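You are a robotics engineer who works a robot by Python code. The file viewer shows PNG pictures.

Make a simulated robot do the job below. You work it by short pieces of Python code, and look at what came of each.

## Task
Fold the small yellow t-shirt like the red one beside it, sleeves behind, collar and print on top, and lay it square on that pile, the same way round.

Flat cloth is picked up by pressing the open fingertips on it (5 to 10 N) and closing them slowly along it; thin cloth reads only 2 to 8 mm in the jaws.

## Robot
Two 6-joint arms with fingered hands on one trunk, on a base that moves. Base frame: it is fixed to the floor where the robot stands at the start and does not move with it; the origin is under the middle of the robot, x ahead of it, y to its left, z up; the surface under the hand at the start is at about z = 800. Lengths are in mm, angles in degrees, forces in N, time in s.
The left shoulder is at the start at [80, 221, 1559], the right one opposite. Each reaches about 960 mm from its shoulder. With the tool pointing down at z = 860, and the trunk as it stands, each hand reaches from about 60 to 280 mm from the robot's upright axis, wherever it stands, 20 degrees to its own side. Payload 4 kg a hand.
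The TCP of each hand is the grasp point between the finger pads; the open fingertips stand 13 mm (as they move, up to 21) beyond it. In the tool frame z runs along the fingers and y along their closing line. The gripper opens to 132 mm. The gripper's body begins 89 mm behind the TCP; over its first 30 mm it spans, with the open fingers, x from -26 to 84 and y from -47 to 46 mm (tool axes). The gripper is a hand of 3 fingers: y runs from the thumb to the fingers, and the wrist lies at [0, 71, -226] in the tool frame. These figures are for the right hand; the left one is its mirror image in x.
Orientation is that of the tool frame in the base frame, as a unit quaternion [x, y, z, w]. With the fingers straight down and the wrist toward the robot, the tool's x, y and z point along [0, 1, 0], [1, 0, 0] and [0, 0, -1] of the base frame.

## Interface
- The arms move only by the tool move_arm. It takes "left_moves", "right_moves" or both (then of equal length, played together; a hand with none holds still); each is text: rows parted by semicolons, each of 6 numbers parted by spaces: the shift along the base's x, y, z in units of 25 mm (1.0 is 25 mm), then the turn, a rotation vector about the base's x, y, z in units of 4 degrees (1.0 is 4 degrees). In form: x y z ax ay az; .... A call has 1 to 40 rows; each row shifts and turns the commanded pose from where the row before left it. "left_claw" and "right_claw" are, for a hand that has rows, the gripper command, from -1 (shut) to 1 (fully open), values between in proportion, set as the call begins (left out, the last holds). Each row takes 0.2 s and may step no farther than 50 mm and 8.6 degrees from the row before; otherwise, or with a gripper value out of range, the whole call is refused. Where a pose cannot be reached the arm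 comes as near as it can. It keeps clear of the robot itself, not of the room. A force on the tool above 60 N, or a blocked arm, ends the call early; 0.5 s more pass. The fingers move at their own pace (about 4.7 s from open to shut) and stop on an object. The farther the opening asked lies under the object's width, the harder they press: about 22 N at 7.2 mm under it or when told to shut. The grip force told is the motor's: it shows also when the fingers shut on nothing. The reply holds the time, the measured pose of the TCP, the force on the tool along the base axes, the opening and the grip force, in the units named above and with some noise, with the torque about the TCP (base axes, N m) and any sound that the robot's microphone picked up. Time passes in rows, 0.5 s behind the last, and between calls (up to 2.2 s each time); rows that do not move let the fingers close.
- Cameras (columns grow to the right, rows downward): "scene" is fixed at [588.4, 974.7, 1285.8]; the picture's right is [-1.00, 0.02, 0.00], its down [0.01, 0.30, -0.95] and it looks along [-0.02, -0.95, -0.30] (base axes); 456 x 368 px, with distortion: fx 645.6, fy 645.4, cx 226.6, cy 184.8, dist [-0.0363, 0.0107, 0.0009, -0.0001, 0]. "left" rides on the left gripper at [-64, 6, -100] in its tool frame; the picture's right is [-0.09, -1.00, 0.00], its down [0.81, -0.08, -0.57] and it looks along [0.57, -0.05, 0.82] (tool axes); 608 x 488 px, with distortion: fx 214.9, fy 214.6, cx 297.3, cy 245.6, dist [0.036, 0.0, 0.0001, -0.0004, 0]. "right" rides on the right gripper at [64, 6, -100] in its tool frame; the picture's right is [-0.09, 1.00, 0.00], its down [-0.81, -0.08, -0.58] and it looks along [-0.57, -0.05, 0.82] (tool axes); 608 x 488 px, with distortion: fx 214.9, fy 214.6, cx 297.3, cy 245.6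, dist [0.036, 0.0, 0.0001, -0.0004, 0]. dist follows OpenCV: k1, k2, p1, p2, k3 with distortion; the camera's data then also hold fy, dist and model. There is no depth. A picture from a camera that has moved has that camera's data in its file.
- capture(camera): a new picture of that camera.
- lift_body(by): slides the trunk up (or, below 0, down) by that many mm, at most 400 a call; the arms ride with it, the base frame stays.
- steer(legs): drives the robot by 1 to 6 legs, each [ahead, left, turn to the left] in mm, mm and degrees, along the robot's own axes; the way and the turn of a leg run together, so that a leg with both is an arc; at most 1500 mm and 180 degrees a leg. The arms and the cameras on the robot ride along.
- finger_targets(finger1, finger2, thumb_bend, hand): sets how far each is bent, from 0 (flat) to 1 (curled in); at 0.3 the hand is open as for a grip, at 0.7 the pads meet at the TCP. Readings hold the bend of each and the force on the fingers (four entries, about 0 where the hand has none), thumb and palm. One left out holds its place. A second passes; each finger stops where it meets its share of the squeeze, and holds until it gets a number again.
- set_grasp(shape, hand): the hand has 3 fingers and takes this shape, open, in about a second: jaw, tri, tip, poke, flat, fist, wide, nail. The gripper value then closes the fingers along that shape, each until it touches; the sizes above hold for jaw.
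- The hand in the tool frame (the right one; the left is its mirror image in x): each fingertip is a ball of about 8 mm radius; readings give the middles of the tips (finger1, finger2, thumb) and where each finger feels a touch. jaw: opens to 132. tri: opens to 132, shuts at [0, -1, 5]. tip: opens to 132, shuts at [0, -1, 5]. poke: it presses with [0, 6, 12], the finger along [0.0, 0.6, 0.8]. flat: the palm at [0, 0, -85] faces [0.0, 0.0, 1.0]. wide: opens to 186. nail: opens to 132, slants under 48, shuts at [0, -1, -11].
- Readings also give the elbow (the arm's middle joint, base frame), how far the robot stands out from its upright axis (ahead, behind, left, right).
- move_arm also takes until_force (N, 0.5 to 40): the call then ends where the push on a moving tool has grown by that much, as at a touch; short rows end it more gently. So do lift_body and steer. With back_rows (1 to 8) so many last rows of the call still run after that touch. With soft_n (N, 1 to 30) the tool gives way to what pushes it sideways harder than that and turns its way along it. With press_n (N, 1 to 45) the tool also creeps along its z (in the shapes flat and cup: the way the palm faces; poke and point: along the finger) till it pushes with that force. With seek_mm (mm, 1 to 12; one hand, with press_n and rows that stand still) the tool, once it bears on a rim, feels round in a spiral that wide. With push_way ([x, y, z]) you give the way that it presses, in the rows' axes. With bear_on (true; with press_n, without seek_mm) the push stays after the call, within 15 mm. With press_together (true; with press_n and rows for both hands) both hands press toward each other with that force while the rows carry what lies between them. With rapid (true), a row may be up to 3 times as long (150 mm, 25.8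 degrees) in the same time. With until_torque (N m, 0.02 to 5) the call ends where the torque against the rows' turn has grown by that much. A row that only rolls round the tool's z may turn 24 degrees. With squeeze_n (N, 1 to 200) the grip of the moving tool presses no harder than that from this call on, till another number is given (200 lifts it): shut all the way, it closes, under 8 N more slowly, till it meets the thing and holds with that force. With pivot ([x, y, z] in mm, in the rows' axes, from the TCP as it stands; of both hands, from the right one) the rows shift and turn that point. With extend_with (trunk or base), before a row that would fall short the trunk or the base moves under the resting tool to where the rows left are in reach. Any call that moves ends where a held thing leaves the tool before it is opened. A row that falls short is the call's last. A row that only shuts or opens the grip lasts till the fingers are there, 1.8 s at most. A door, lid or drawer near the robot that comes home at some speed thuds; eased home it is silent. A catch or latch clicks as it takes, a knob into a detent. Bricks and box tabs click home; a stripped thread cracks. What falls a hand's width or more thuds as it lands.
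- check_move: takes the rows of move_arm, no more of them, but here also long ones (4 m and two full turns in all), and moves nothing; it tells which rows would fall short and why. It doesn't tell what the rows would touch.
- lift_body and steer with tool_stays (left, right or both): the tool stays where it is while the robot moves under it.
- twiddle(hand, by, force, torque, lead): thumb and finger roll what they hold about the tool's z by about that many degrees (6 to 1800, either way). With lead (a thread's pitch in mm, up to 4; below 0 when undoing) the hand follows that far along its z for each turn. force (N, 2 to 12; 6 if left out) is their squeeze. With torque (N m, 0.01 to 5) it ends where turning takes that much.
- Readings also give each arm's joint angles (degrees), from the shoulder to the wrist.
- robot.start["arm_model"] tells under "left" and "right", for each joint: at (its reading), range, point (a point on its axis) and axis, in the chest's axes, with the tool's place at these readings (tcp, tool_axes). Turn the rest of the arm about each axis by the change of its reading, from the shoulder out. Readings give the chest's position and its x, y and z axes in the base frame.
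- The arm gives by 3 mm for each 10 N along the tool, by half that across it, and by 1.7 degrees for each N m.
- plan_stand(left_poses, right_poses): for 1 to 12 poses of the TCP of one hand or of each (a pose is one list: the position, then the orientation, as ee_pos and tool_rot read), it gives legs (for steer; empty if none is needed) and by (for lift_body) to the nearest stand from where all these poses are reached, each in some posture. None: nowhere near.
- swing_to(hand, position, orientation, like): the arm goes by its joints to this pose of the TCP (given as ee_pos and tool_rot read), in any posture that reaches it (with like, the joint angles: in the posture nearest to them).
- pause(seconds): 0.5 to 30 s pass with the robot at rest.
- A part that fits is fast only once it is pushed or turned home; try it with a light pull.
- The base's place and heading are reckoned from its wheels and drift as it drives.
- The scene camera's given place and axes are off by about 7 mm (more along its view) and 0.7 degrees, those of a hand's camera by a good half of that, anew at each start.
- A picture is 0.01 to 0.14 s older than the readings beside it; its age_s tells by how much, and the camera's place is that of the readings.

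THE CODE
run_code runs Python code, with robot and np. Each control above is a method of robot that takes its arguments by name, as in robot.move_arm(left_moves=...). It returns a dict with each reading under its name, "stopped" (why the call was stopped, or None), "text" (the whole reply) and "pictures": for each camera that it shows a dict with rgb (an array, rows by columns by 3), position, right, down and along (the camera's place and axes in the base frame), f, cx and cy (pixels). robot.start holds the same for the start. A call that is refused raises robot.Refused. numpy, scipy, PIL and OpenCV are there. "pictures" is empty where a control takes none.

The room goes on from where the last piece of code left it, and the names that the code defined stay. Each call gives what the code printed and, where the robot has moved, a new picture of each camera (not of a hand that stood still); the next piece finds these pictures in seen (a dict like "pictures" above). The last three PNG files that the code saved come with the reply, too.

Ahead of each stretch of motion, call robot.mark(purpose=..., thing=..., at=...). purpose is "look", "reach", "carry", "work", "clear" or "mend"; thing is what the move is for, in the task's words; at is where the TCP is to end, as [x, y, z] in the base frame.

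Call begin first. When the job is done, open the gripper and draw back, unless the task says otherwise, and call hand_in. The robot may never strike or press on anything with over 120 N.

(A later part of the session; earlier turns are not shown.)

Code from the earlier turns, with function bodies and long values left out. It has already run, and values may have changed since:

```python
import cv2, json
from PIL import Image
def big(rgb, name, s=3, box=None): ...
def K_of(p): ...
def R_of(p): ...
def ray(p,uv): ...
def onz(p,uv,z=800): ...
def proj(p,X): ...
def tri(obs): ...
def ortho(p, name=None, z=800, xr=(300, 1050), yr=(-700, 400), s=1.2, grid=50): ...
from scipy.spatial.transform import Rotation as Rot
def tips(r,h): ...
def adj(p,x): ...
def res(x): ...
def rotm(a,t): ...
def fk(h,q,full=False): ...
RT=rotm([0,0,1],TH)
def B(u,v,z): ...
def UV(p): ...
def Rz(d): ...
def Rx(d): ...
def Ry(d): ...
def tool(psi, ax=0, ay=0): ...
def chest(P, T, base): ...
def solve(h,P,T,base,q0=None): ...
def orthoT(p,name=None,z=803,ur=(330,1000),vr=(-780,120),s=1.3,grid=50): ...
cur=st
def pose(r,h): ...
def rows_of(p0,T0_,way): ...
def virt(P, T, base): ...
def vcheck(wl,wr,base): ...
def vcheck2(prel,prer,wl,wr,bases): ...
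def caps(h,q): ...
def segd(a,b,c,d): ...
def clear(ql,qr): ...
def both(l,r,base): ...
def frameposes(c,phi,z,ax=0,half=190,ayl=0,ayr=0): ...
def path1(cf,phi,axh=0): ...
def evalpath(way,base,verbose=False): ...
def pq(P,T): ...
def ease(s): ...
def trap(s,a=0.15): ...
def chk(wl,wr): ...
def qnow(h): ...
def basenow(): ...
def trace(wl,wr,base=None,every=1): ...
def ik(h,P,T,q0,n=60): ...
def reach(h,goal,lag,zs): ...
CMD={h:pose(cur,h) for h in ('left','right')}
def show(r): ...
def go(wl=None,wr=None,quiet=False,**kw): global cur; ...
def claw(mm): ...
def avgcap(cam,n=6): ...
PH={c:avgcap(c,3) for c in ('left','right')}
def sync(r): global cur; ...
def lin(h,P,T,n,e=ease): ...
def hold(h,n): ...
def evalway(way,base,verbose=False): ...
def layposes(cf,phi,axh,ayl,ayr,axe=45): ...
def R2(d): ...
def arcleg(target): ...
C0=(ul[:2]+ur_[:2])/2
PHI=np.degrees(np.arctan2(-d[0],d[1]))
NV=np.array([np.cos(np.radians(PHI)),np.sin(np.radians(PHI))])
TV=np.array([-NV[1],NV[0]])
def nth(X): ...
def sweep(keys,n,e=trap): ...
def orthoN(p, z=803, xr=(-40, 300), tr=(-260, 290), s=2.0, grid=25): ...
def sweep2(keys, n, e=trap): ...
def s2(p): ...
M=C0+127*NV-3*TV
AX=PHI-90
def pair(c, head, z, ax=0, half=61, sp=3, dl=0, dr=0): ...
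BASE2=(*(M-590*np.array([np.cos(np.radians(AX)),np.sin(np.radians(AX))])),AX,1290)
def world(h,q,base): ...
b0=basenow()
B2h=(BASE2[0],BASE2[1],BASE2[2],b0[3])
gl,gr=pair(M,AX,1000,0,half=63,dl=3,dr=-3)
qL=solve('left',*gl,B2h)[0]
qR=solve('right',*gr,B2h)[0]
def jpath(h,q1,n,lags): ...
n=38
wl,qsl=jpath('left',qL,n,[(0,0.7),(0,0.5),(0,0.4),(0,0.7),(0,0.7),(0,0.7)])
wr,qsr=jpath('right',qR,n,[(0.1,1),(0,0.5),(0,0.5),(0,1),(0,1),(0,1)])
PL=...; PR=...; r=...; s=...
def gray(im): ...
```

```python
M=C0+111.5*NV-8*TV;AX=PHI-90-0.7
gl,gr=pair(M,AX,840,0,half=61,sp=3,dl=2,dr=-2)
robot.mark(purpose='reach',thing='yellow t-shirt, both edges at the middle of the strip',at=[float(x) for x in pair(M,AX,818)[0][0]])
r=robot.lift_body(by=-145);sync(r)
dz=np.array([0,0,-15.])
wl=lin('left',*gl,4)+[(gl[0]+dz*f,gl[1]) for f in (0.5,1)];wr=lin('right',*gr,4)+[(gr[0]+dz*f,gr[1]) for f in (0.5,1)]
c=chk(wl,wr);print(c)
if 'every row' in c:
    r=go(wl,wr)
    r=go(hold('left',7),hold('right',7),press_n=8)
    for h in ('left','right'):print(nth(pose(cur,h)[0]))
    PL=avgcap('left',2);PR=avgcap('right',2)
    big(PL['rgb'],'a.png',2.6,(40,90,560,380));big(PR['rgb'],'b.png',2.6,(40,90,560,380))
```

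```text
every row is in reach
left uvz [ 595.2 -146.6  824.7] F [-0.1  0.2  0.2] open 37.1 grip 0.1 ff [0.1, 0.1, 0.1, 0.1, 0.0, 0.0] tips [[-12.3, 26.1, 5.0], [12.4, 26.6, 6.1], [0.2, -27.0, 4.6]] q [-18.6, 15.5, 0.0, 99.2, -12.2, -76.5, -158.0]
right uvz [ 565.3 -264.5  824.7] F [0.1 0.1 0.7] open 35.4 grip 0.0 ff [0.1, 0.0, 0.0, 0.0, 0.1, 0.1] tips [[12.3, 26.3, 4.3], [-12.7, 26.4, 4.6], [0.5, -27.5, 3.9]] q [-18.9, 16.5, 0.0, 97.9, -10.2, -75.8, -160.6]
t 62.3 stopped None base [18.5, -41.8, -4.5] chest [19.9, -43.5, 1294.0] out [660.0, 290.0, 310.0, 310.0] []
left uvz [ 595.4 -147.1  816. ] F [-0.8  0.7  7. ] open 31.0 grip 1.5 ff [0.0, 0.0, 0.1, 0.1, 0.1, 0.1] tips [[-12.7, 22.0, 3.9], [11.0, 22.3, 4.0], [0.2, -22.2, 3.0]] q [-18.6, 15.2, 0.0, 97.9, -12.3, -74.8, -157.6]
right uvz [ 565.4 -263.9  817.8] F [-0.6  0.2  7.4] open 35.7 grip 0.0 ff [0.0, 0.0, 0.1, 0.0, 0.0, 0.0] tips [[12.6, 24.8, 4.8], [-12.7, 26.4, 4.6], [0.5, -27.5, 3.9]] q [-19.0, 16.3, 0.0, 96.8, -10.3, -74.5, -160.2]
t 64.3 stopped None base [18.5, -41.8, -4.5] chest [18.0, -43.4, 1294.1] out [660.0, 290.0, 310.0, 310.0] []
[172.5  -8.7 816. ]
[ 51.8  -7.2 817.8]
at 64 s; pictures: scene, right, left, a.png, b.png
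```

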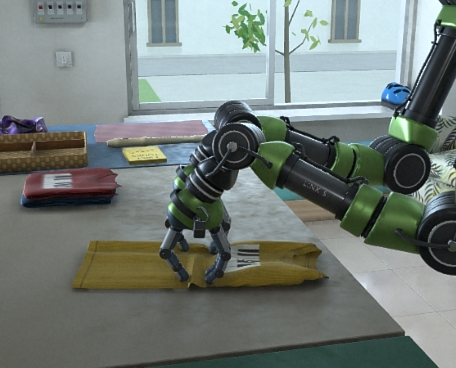

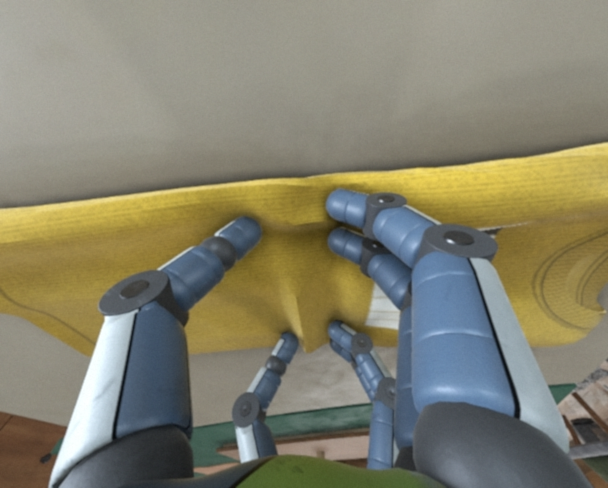

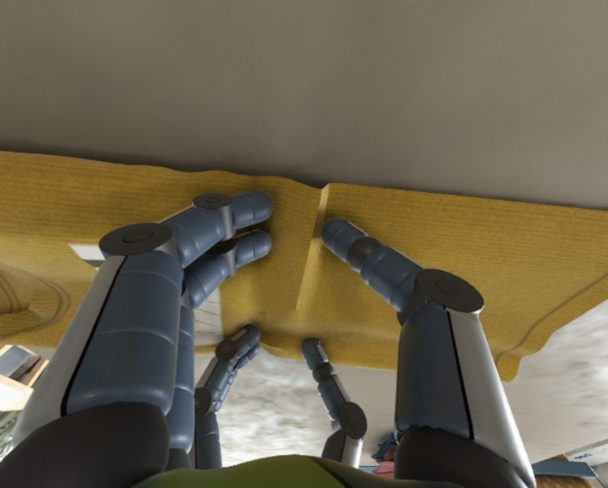

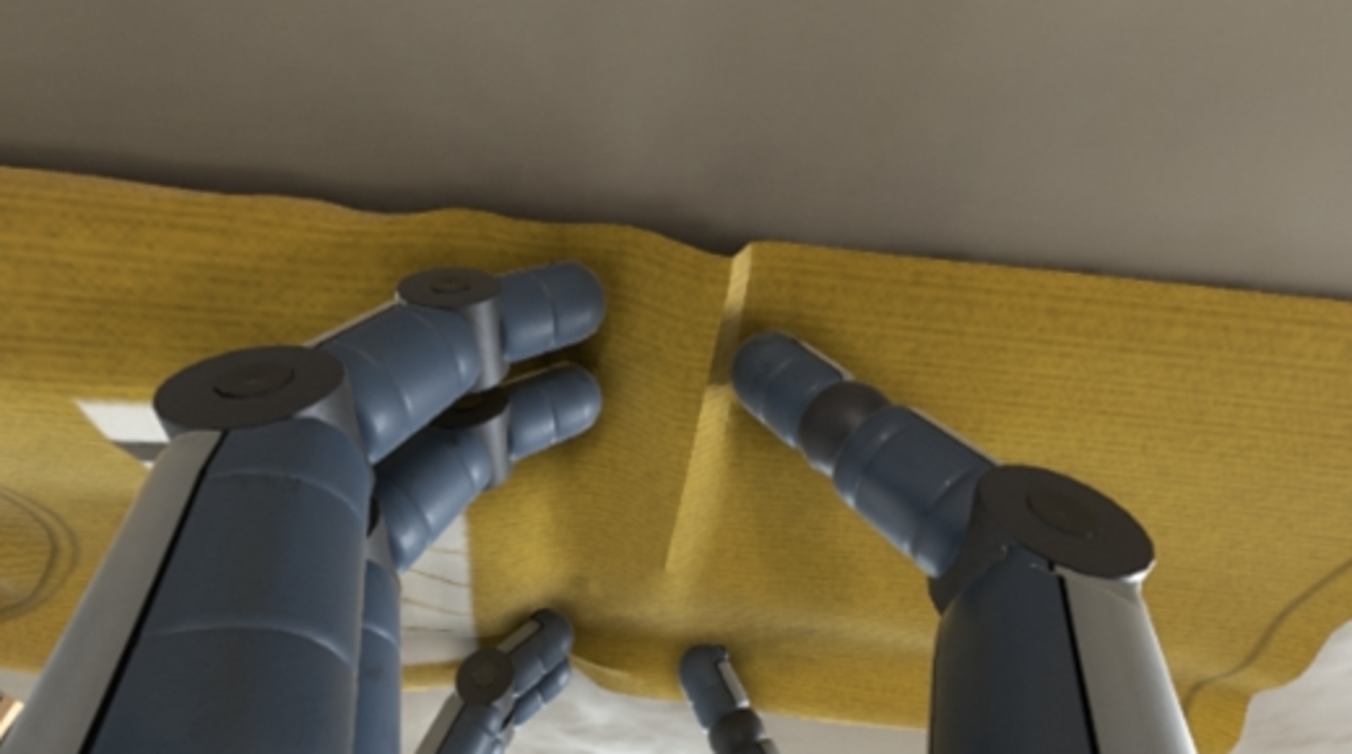

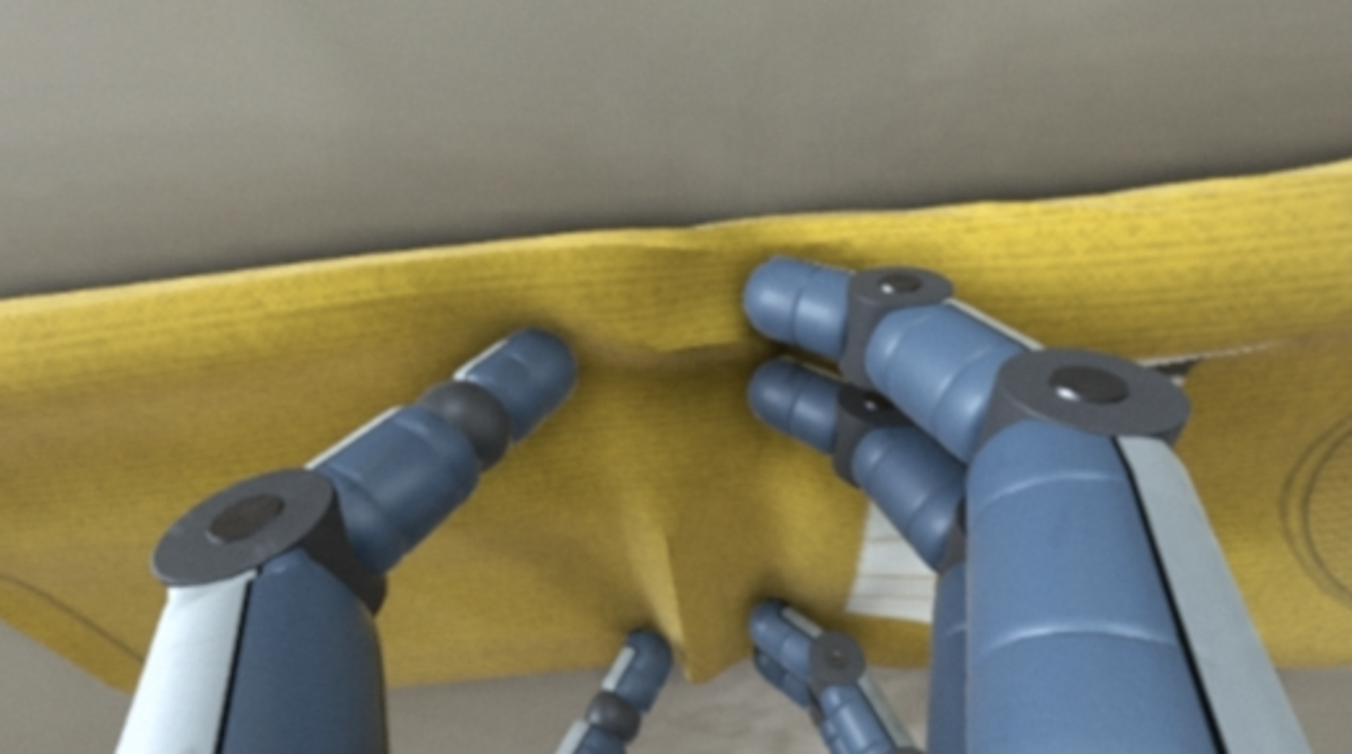

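```python
r=go(hold('left',9),hold('right',9),press_n=8,left_claw=-1,right_claw=-1)
PL=avgcap('left',2);PR=avgcap('right',2)
Image.fromarray(np.hstack([PL['rgb'][120:330,190:420],PR['rgb'][120:330,180:410]])).resize((1380,630),Image.BICUBIC).save('a.png')
```

```text
left uvz [ 595.4 -147.5  814.5] F [-0.9  0.8  8. ] open 14.7 grip 22.3 ff [0.0, 0.0, 0.0, 0.0, 0.1, 0.1] tips [[-11.5, 10.4, 2.8], [11.6, 9.9, 4.0], [0.2, -7.7, -0.3]] q [-18.6, 15.3, 0.0, 97.6, -12.2, -74.6, -157.5]
right uvz [ 565.8 -263.9  817.4] F [-0.   0.9  7.9] open 1.6 grip 22.1 ff [0.0, 0.1, 0.1, 0.0, 0.0, 0.0] tips [[12.3, 7.6, 4.0], [-12.0, 6.3, 6.1], [-0.2, -9.7, 3.1]] q [-19.1, 16.1, 0.0, 96.8, -10.5, -74.0, -160.3]
t 68.0 stopped None base [18.5, -41.8, -4.5] chest [17.7, -43.2, 1294.0] out [650.0, 290.0, 310.0, 310.0] []
at 68 s; pictures: scene, right, left, a.png
```

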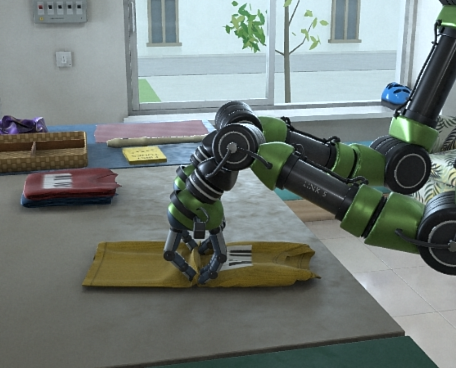

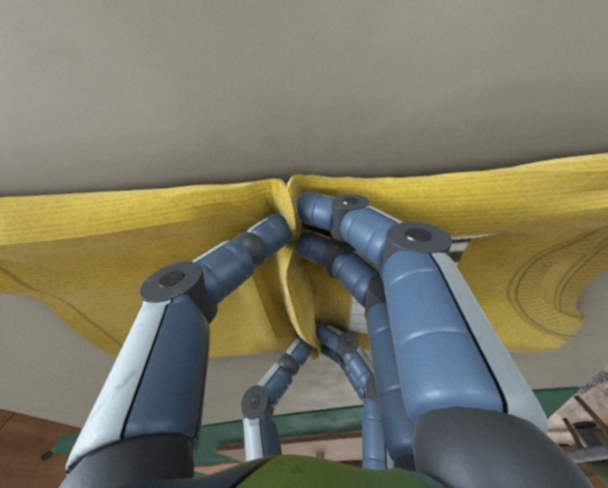

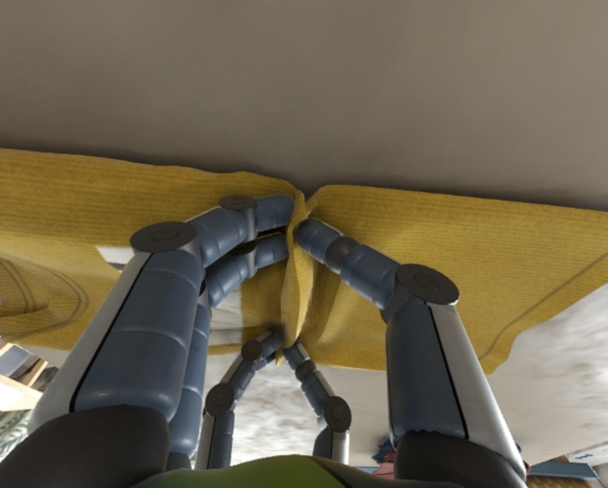

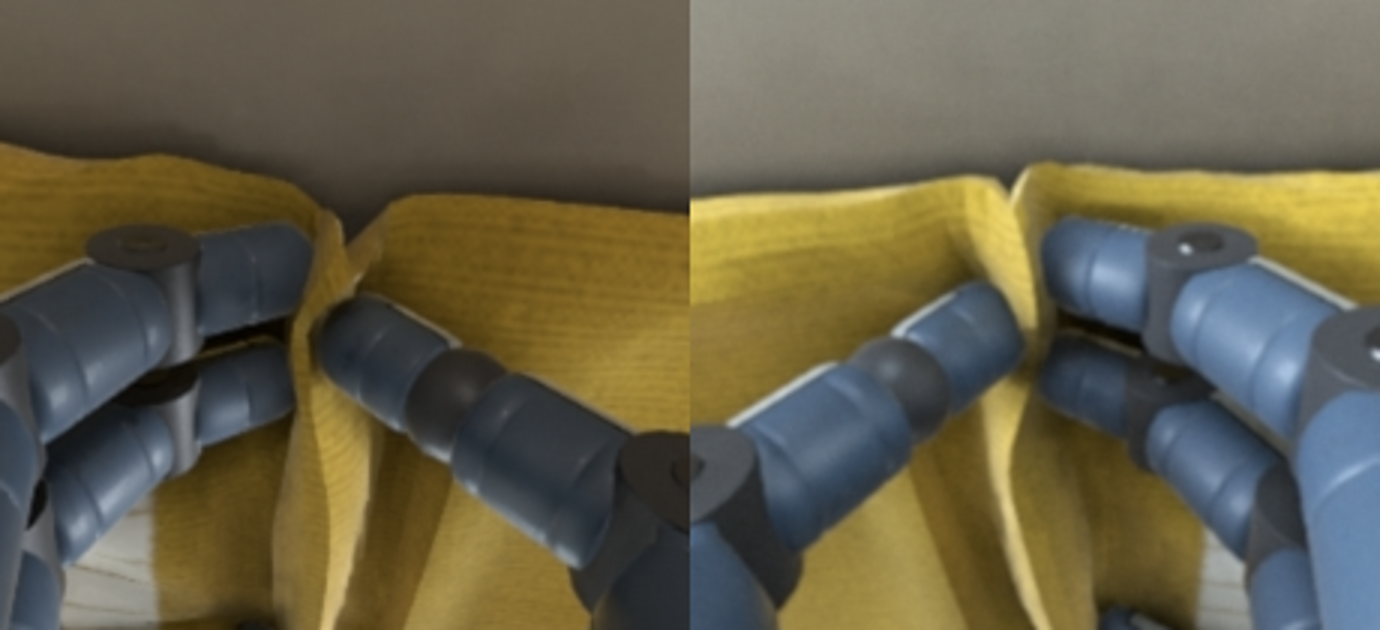

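```python
robot.mark(purpose='work',thing='yellow t-shirt, lift the middle so it folds in half',at=[float(x) for x in pair(M,AX,905)[0][0]])
up=np.array([0,0,92.])
r=go(lin('left',CMD['left'][0]+up+[0,0,2],CMD['left'][1],8),lin('right',CMD['right'][0]+up,CMD['right'][1],8))
PL=avgcap('left',2);PR=avgcap('right',2);s=avgcap('scene',4)
big(PL['rgb'],'a.png',2.6,(60,90,540,380));big(PR['rgb'],'b.png',2.6,(60,90,540,380));big(s['rgb'],'c.png',5.5,(80,180,320,310))
```

```text
left uvz [ 595.1 -147.3  904.9] F [-0.3 -0.4 -0.4] open 7.2 grip 22.5 ff [0.1, 0.1, 0.0, 0.1, 0.0, 0.0] tips [[-11.7, 7.3, 3.2], [12.2, 8.9, 4.7], [0.1, -4.6, 0.2]] q [-18.7, 20.6, 0.0, 106.4, -11.9, -88.5, -160.5]
right uvz [ 565.5 -263.9  905.5] F [0.  0.1 0. ] open 1.4 grip 21.2 ff [0.0, 0.1, 0.0, 0.0, 0.1, 0.0] tips [[12.3, 7.6, 4.0], [-12.0, 6.3, 6.1], [-0.9, -8.9, 4.2]] q [-19.2, 21.3, 0.0, 105.3, -10.2, -87.6, -162.7]
t 70.1 stopped None base [18.5, -41.8, -4.5] chest [20.0, -43.6, 1294.0] out [650.0, 290.0, 310.0, 310.0] []
at 70 s; pictures: scene, right, left, a.png, b.png, c.png
```

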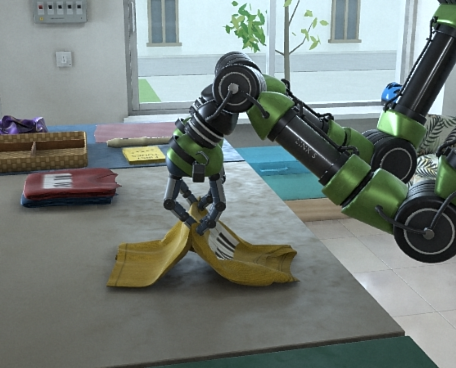

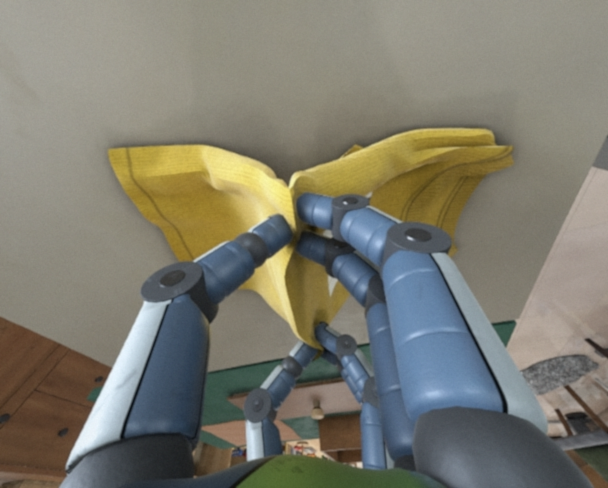

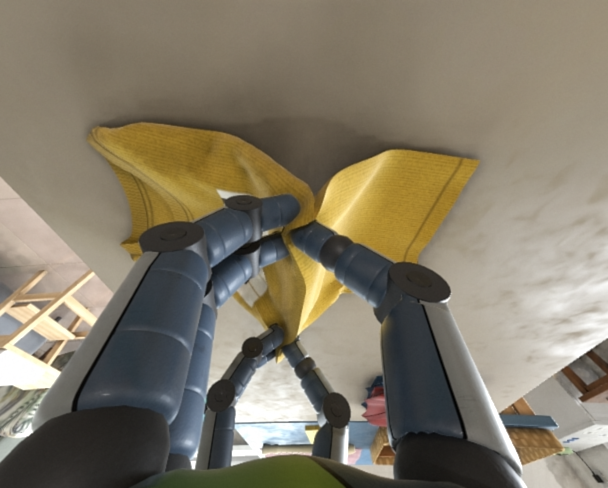

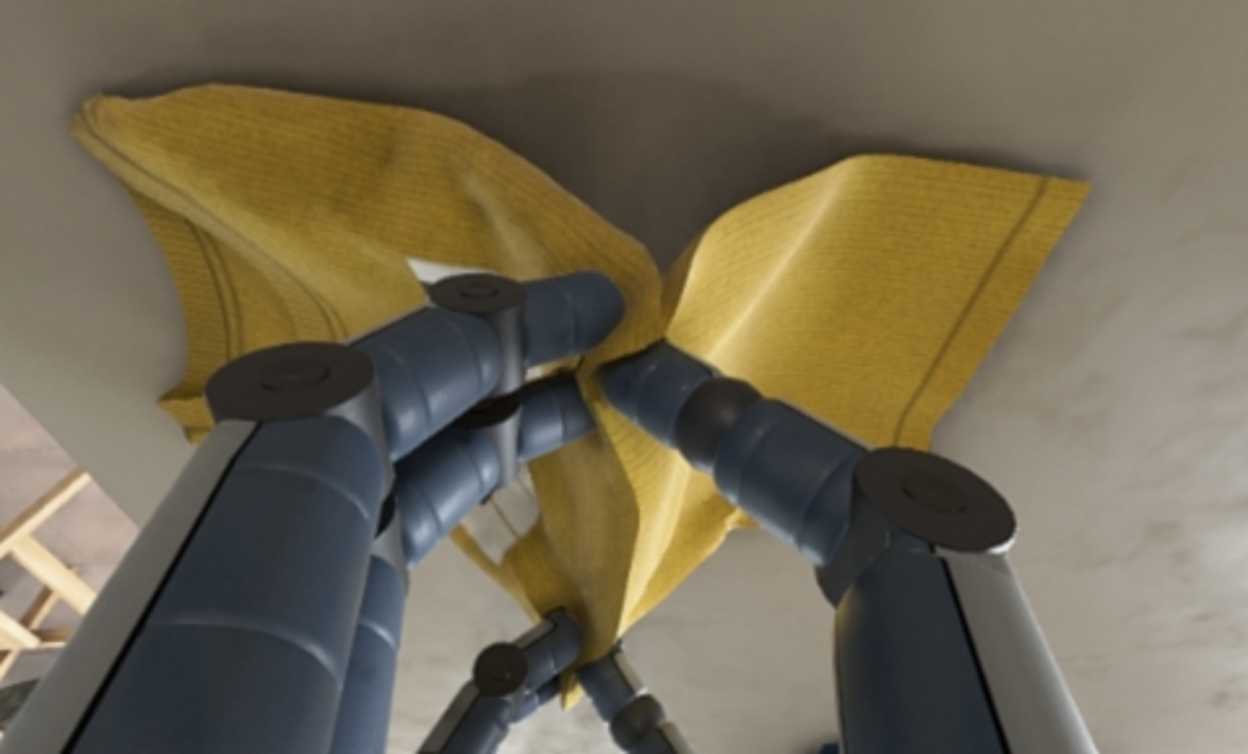

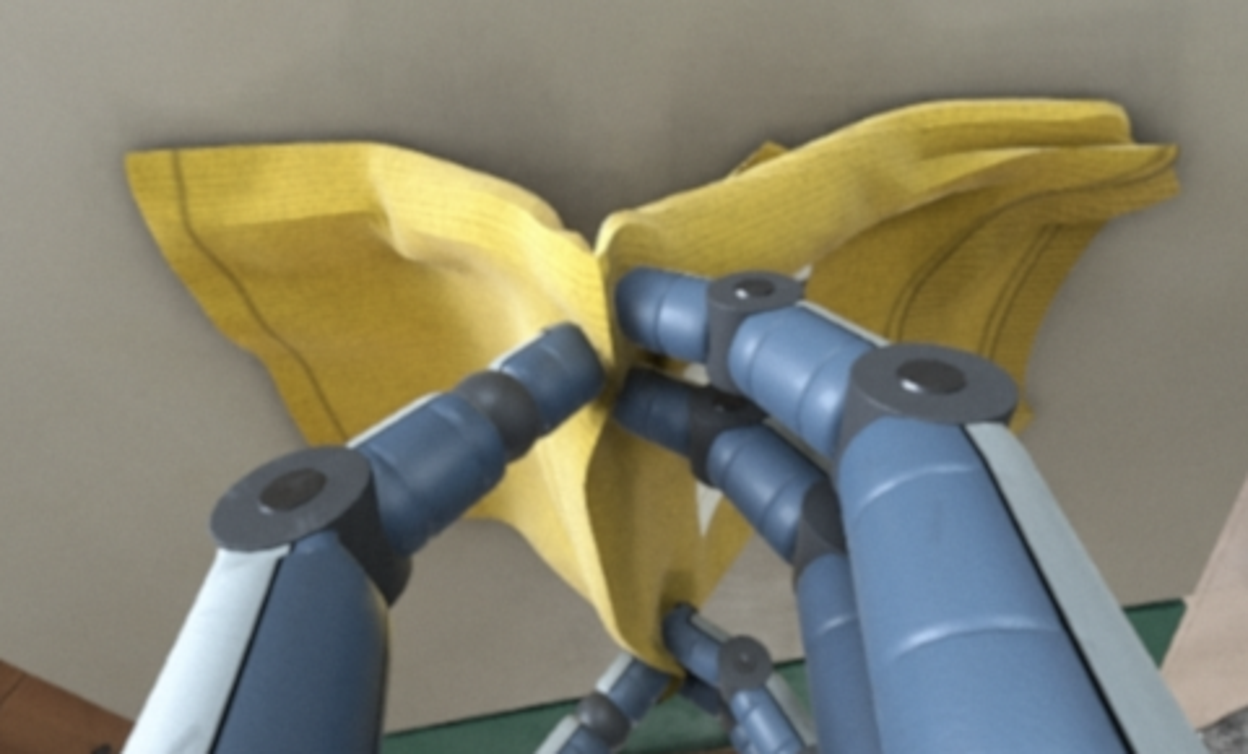

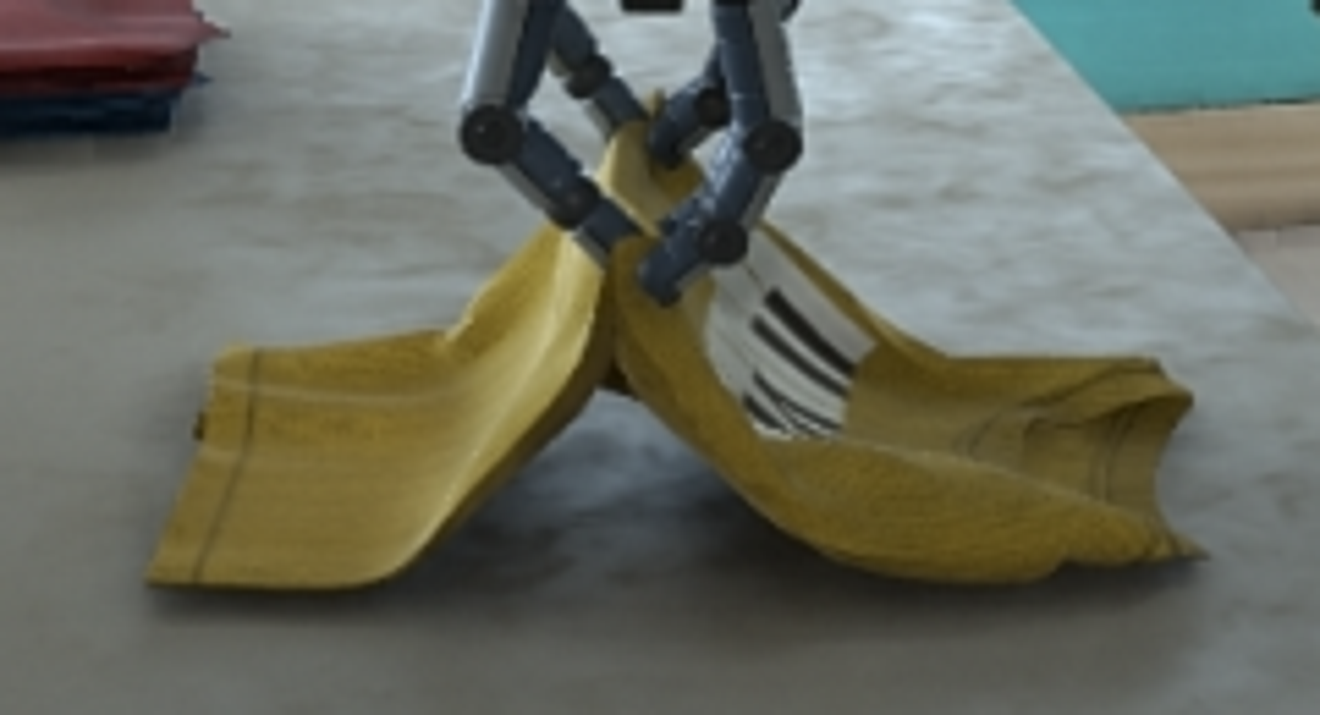

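```python
for base in [(125,-540,-8,1294),(150,-512,-10,1294)]:
  print(base,'leg dist',round(np.hypot(368-base[0],-790-base[1])))
  for u,z,ax in [(660,1050,10),(665,1000,5),(780,935,-5),(882,862,-15),(882,862,-25),(935,862,0)]:
    print('  ',u,z,ax,both(*pair((u,-663),0,z,ax,dl=2,dr=-10),base))
print(basenow())
orthoT(PL,'a.png',z=835,ur=(600,1000),vr=(-850,-450),s=2)
```

```text
(125, -540, -8, 1294) leg dist 349
   660 1050 10 L [ -32.   28.  123.  -30. -105. -157.] e0 m10 R [ -16.   25.  128.  -12. -104. -169.] e0 m3 clear (0, 'wrist', 'wrist')
   665 1000 5 L [ -30.   24.  118.  -25. -102. -154.] e0 m13 R [ -15.   22.  123.  -10. -100. -168.] e0 m4 clear (4, 'wrist', 'wrist')
   780 935 -5 L [ -20.   36.   87.  -14.  -90. -153.] e0 m19 R [ -12.   35.   88.   -6.  -88. -166.] e0 m6 clear (13, 'wrist', 'wrist')
   882 862 -15 L [ -14.   61.   28.   -9.  -65. -152.] e0 m20 R [ -11.   68.   12.   -4.  -55. -164.] e2 m8 clear (21, 'wrist', 'wrist')
   882 862 -25 L [ -13.   66.   18.   -4.  -65. -154.] e20 m16 R [ -10.   68.   14.   -1.  -61. -165.] e29 m7 clear (42, 'wrist', 'wrist')
   935 862 0 L [ -14.   58.   31.  -17.  -52. -148.] e0 m24 R [ -12.   67.   12.  -10.  -40. -160.] e1 m10 clear (10, 'wrist', 'wrist')
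(150, -512, -10, 1294) leg dist 353
   660 1050 10 L [ -35.   27.  124.  -34. -107. -155.] e0 m8 R [ -14.   23.  132.   -9. -105. -171.] e0 m1 clear (1, 'wrist', 'wrist')
   665 1000 5 L [ -33.   23.  120.  -29. -105. -152.] e0 m10 R [ -14.   20.  126.   -7. -102. -170.] e0 m2 clear (5, 'wrist', 'wrist')
   780 935 -5 L [ -22.   33.   91.  -16.  -93. -151.] e0 m21 R [ -12.   33.   92.   -4.  -90. -168.] e0 m4 clear (13, 'wrist', 'wrist')
   882 862 -15 L [ -15.   53.   43.   -9.  -73. -151.] e0 m21 R [ -11.   57.   34.   -2.  -67. -167.] e0 m5 clear (22, 'wrist', 'wrist')
   882 862 -25 L [ -14.   66.   17.   -5.  -67. -151.] e7 m15 R [ -10.   70.    8.   -1.  -60. -168.] e18 m4 clear (34, 'wrist', 'wrist')
   935 862 0 L [ -15.   51.   44.  -18.  -59. -147.] e0 m25 R [ -12.   55.   37.   -7.  -53. -165.] e0 m7 clear (10, 'wrist', 'wrist')
(np.float64(9.795027376846507), np.float64(-44.649159439868825), -16.0, 1294.0)
at 70 s; pictures: a.png
```

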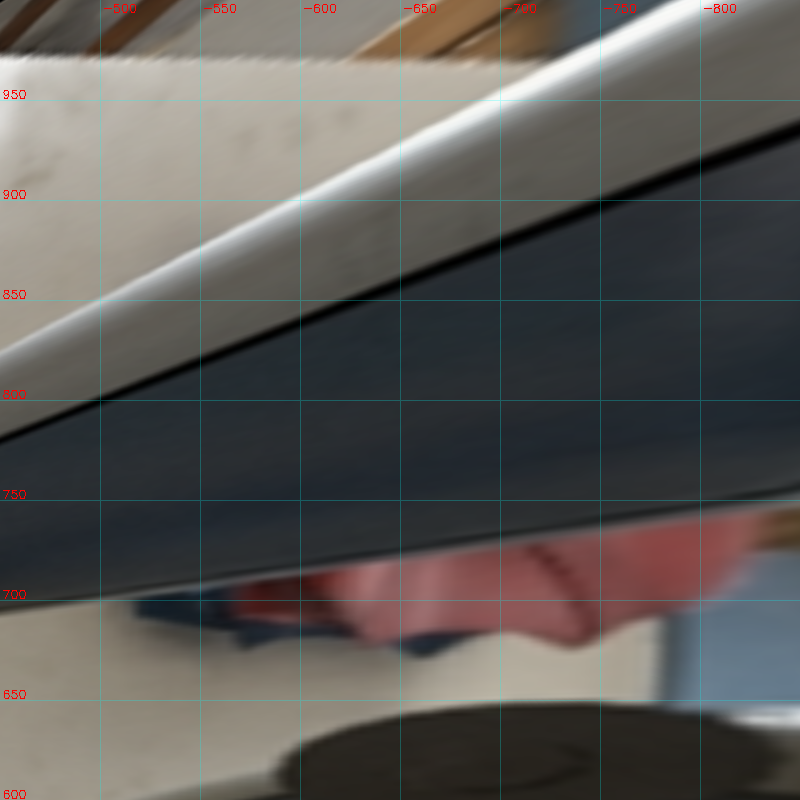

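```python
BASE3=(140,-525,-9,1294)
for u,z,ax in [(660,1055,10),(665,1000,5),(780,935,-5),(882,862,-15),(935,862,0)]:
    print('  ',u,z,ax,both(*pair((u,-663),0,z,ax,sp=5,dl=-2,dr=-10),BASE3))
b0=basenow();dturn=BASE3[2]-b0[2]
crel=np.array(b0[:2])+R2(-dturn)@(np.array([660,-663.])-np.array(BASE3[:2]));hrel=-dturn
pl,pr=UV(pose(cur,'left')[0]),UV(pose(cur,'right')[0]);c0=(pl[:2]+pr[:2])/2;HALF2=np.linalg.norm(pl[:2]-pr[:2])/2;print(c0,crel,hrel,HALF2)
def blend(h,way):
    # start from the commanded pose, fading out the small offset
    return way
n=16;wl=[];wr=[]
l0,r0=pair(c0,AX,905,0,HALF2,3,2,-2);CMD['left']=(pose(cur,'left')[0],CMD['left'][1]);CMD['right']=(pose(cur,'right')[0],CMD['right'][1])
for i in range(1,n+1):
    s_=i/n;a=ease(min(1,s_*1.3));b=ease(np.clip((s_-0.35)/0.65,0,1))
    l,r=pair(c0+(crel-c0)*b,AX+(hrel-AX)*b,905+150*a,10*b,HALF2+0.3*a,3+2*a,2-4*b,-2-8*ease(s_));wl.append(l);wr.append(r)
trace(wl,wr,every=3);c=chk(wl,wr);print(c)
if 'every row' in c:
    robot.mark(purpose='work',thing='yellow t-shirt, lift until both halves hang',at=[float(x) for x in wl[-1][0]])
    r=go(wl,wr)
    PL=avgcap('left',2);PR=avgcap('right',2);s=avgcap('scene',4)
    big(PL['rgb'],'a.png',3,(140,90,460,380));big(PR['rgb'],'b.png',3,(140,90,460,380));big(s['rgb'],'c.png',5,(130,90,330,280))
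```

```text
660 1055 10 L [ -32.   27.  126.  -26. -106. -158.] e0 m9 R [ -14.   24.  131.   -8. -105. -169.] e0 m3 clear (23, 'wrist', 'wrist')
   665 1000 5 L [ -30.   23.  121.  -22. -102. -154.] e0 m13 R [ -13.   20.  125.   -6. -101. -168.] e0 m4 clear (26, 'wrist', 'wrist')
   780 935 -5 L [ -20.   33.   91.  -11.  -91. -155.] e0 m17 R [ -11.   33.   91.   -3.  -89. -167.] e0 m5 clear (32, 'wrist', 'wrist')
   882 862 -15 L [ -14.   55.   39.   -5.  -70. -156.] e0 m16 R [ -10.   59.   30.   -1.  -64. -166.] e0 m6 clear (37, 'wrist', 'wrist')
   935 862 0 L [ -14.   52.   42.  -12.  -56. -154.] e0 m18 R [ -11.   57.   33.   -5.  -50. -164.] e0 m8 clear (29, 'wrist', 'wrist')
[ 580.3 -205.6] [ 509.1 -245. ] -7.0 60.16753692814755
0 [ -19.   21.  106.  -12.  -89. -160.] 0 12 [ -19.   21.  105.  -10.  -88. -163.] 0 9 (17, 'wrist', 'wrist')
3 [ -19.   23.  109.  -12.  -93. -161.] 0 11 [ -19.   24.  108.  -10.  -93. -162.] 0 10 (19, 'wrist', 'wrist')
6 [ -19.   28.  112.  -12. -101. -162.] 0 10 [ -19.   28.  111.  -11. -100. -162.] 0 10 (22, 'wrist', 'wrist')
9 [ -23.   30.  118.  -16. -106. -161.] 0 9 [ -17.   29.  119.  -11. -106. -165.] 0 7 (24, 'wrist', 'wrist')
12 [ -29.   28.  124.  -23. -107. -159.] 0 8 [ -15.   27.  127.   -9. -106. -168.] 0 4 (23, 'wrist', 'wrist')
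15 [ -32.   27.  126.  -26. -106. -158.] 0 9 [ -14.   24.  131.   -8. -105. -169.] 0 3 (22, 'wrist', 'wrist')
every row is in reach
left uvz [ 517.3 -186.  1054.9] F [-0.4 -0.5 -0.4] open 7.0 grip 22.1 ff [0.1, 0.1, 0.1, 0.0, 0.0, 0.0] tips [[-11.7, 7.3, 3.2], [12.2, 8.9, 4.7], [0.1, -4.6, 0.2]] q [-31.7, 27.3, 0.0, 125.7, -26.2, -106.3, -158.2]
right uvz [ 502.1 -306.2 1054.6] F [0.3 0.9 0. ] open 1.3 grip 22.7 ff [0.0, 0.1, 0.0, 0.0, 0.0, 0.1] tips [[12.3, 7.6, 4.0], [-12.0, 6.3, 6.1], [-0.9, -8.9, 4.2]] q [-14.3, 24.8, 0.0, 130.9, -8.4, -105.8, -169.3]
t 73.8 stopped None base [18.5, -41.8, -4.5] chest [19.9, -44.1, 1294.0] out [600.0, 290.0, 320.0, 310.0] []
at 74 s; pictures: scene, right, left, a.png, b.png, c.png
```

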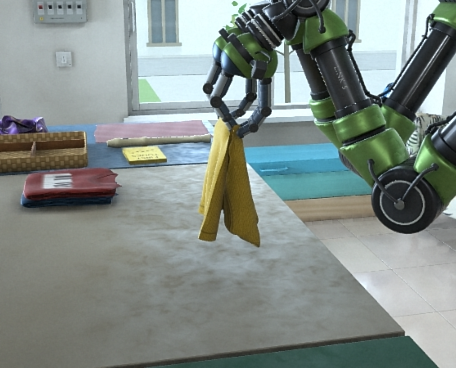

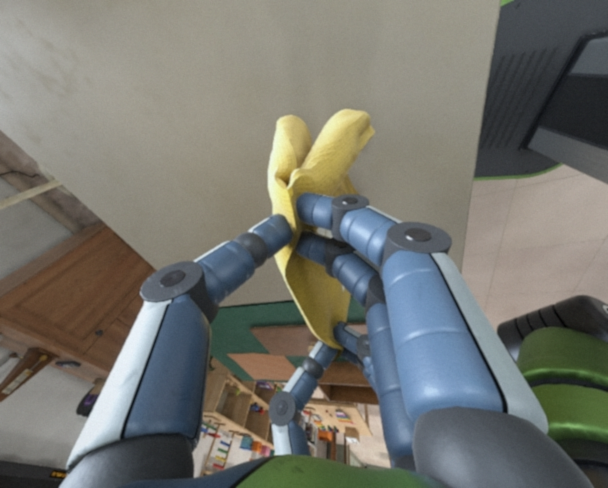

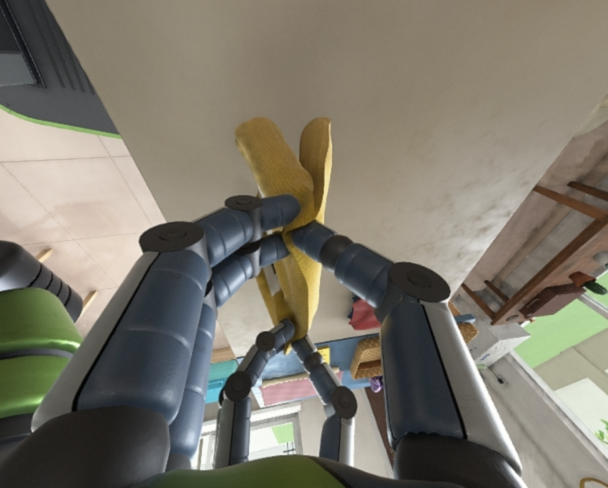

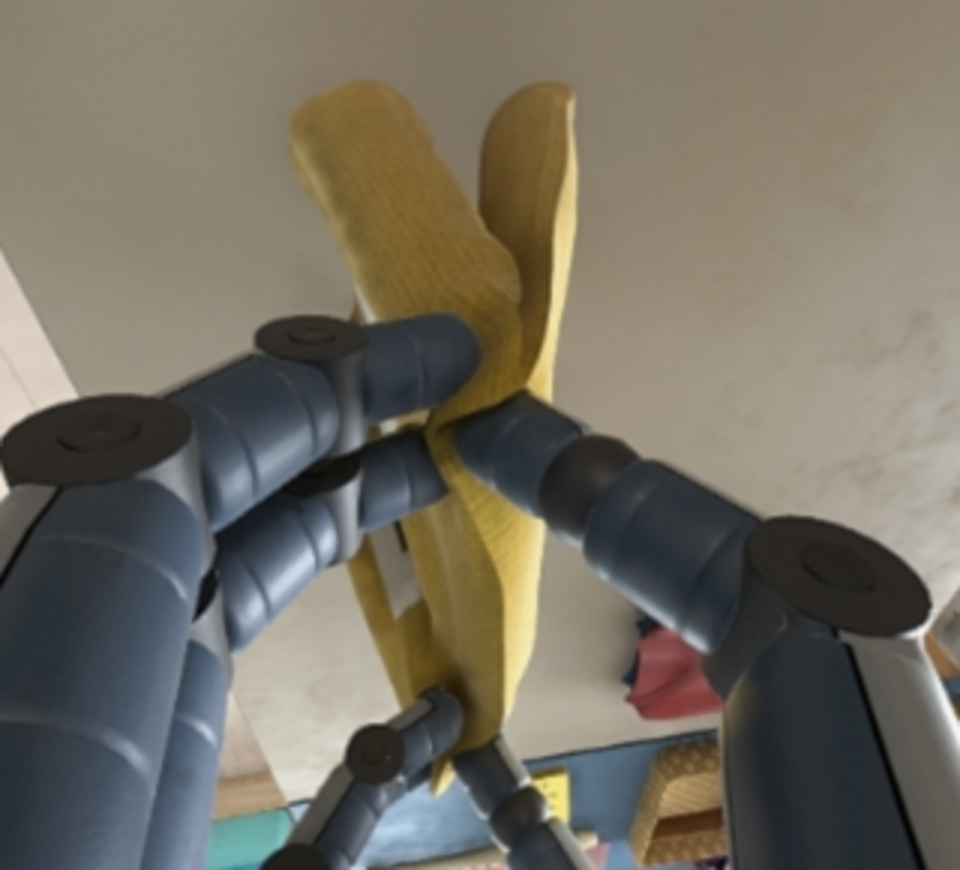

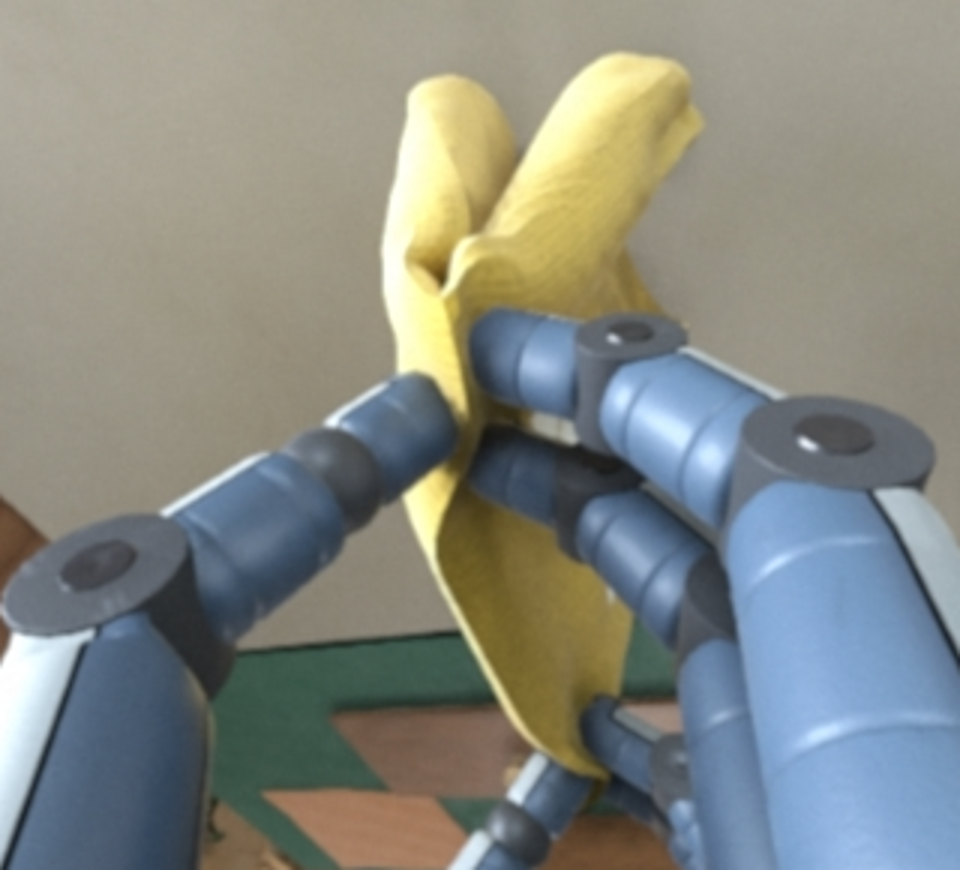

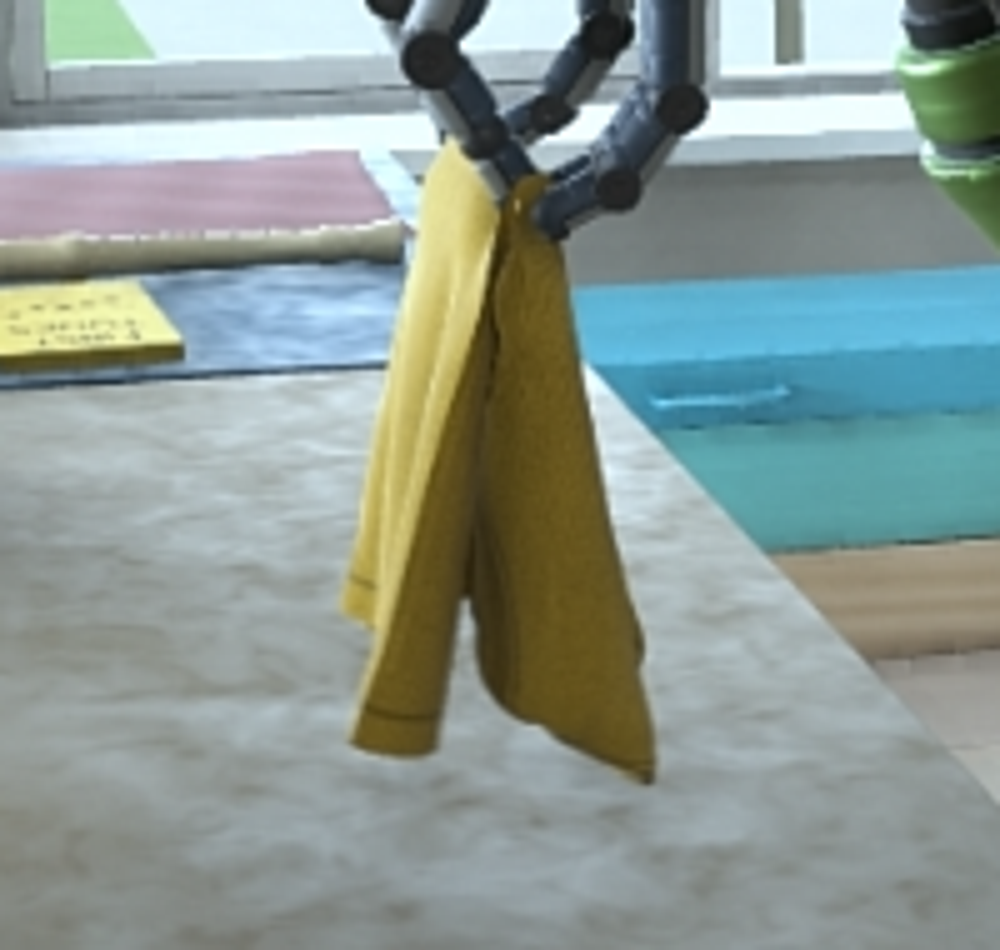

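```python
print('front edge L',[UV(onz(PL,uv,800)) for uv in [(62,0),(121,137),(165,222)]])
print('front edge R',[UV(onz(PR,uv,800)) for uv in [(500,5),(474,175),(466,222)]])
print('left edge R',[UV(onz(PR,uv,800)) for uv in [(212,307),(290,301)]])
print('right edge L',[UV(onz(PL,uv,800)) for uv in [(240,357),(275,351),(345,339)]])
print('frame0: front',[UV(onz(PH['left'],uv,800)) for uv in [(5,0),(60,125),(95,195)]],[UV(onz(PH['right'],uv,800)) for uv in [(600,5),(519,163)]])
print('frame0: left edge',[UV(onz(PH['right'],uv,800)) for uv in [(200,377),(390,368)]],'right edge',[UV(onz(PH['left'],uv,800)) for uv in [(200,424),(300,427)]])
```

```text
front edge L [array([343.7, -69. , 800. ]), array([ 325.3, -182.5,  800. ]), array([ 317.5, -316.8,  800. ])]
front edge R [array([ 318. , -343.2,  800. ]), array([ 323.2, -169.6,  800. ]), array([328.3, -86. , 800. ])]
left edge R [array([998.4,  60.6, 800. ]), array([727.3,  74.5, 800. ])]
right edge L [array([ 310.4, -894.8,  800. ]), array([ 432.4, -903.7,  800. ]), array([ 693.4, -917.8,  800. ])]
frame0: front [array([336.6,  47.2, 800. ]), array([329.7, -37.6, 800. ]), array([ 330.3, -112.9,  800. ])] [array([ 328.6, -511.7,  800. ]), array([ 326. , -393.4,  800. ])]
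frame0: left edge [array([868.4,  81.9, 800. ]), array([395.5,  82.1, 800. ])] right edge [array([ 338.9, -908.9,  800. ]), array([ 670.3, -914.4,  800. ])]
at 74 s; pictures: none, as the robot has not moved
```

```python
leg=arcleg((130,-540,-9));print(leg)
robot.mark(purpose='carry',thing='folded yellow t-shirt, to the pile',at=[float(x) for x in B(650,-618,1055)])
r=robot.steer(legs=[leg]);sync(r);show(r);print(basenow())
PL=avgcap('left',4);PR=avgcap('right',4);s=avgcap('scene',6)
a=orthoT(PL,None,z=835,ur=(560,960),vr=(-830,-520),s=2);b=orthoT(PR,None,z=835,ur=(560,960),vr=(-830,-520),s=2)
Image.fromarray(np.hstack([a,b])).save('a.png');big(s['rgb'],'c.png',5,(0,50,220,240))
```

```text
[224.7089060181696, -457.87664272100784, 7.0]
left uvz [ 651.2 -603.9 1054.7] F [-0.5 -0.6 -0.6] open 7.0 grip 21.7 ff [0.0, 0.0, 0.1, 0.1, 0.1, 0.1] tips [[-11.7, 7.3, 3.2], [12.2, 8.9, 4.7], [0.1, -4.6, 0.2]] q [-31.7, 27.3, 0.0, 125.7, -26.2, -106.3, -158.2]
right uvz [ 651.6 -724.6 1054.6] F [ 0.3  1.7 -1. ] open 1.3 grip 22.5 ff [0.0, 0.0, 0.0, 0.0, 0.0, 0.0] tips [[12.3, 7.6, 4.0], [-12.0, 6.3, 6.1], [-0.2, -9.2, 2.5]] q [-14.4, 24.8, 0.0, 130.9, -8.5, -105.9, -169.2]
t 77.8 stopped None base [231.8, -491.6, 2.4] chest [234.5, -493.9, 1294.0] out [600.0, 290.0, 320.0, 310.0] []
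(np.float64(129.13726997161416), np.float64(-527.9444719895062), -9.1, 1294.0)
at 79 s; pictures: scene, right, left, a.png, c.png
```

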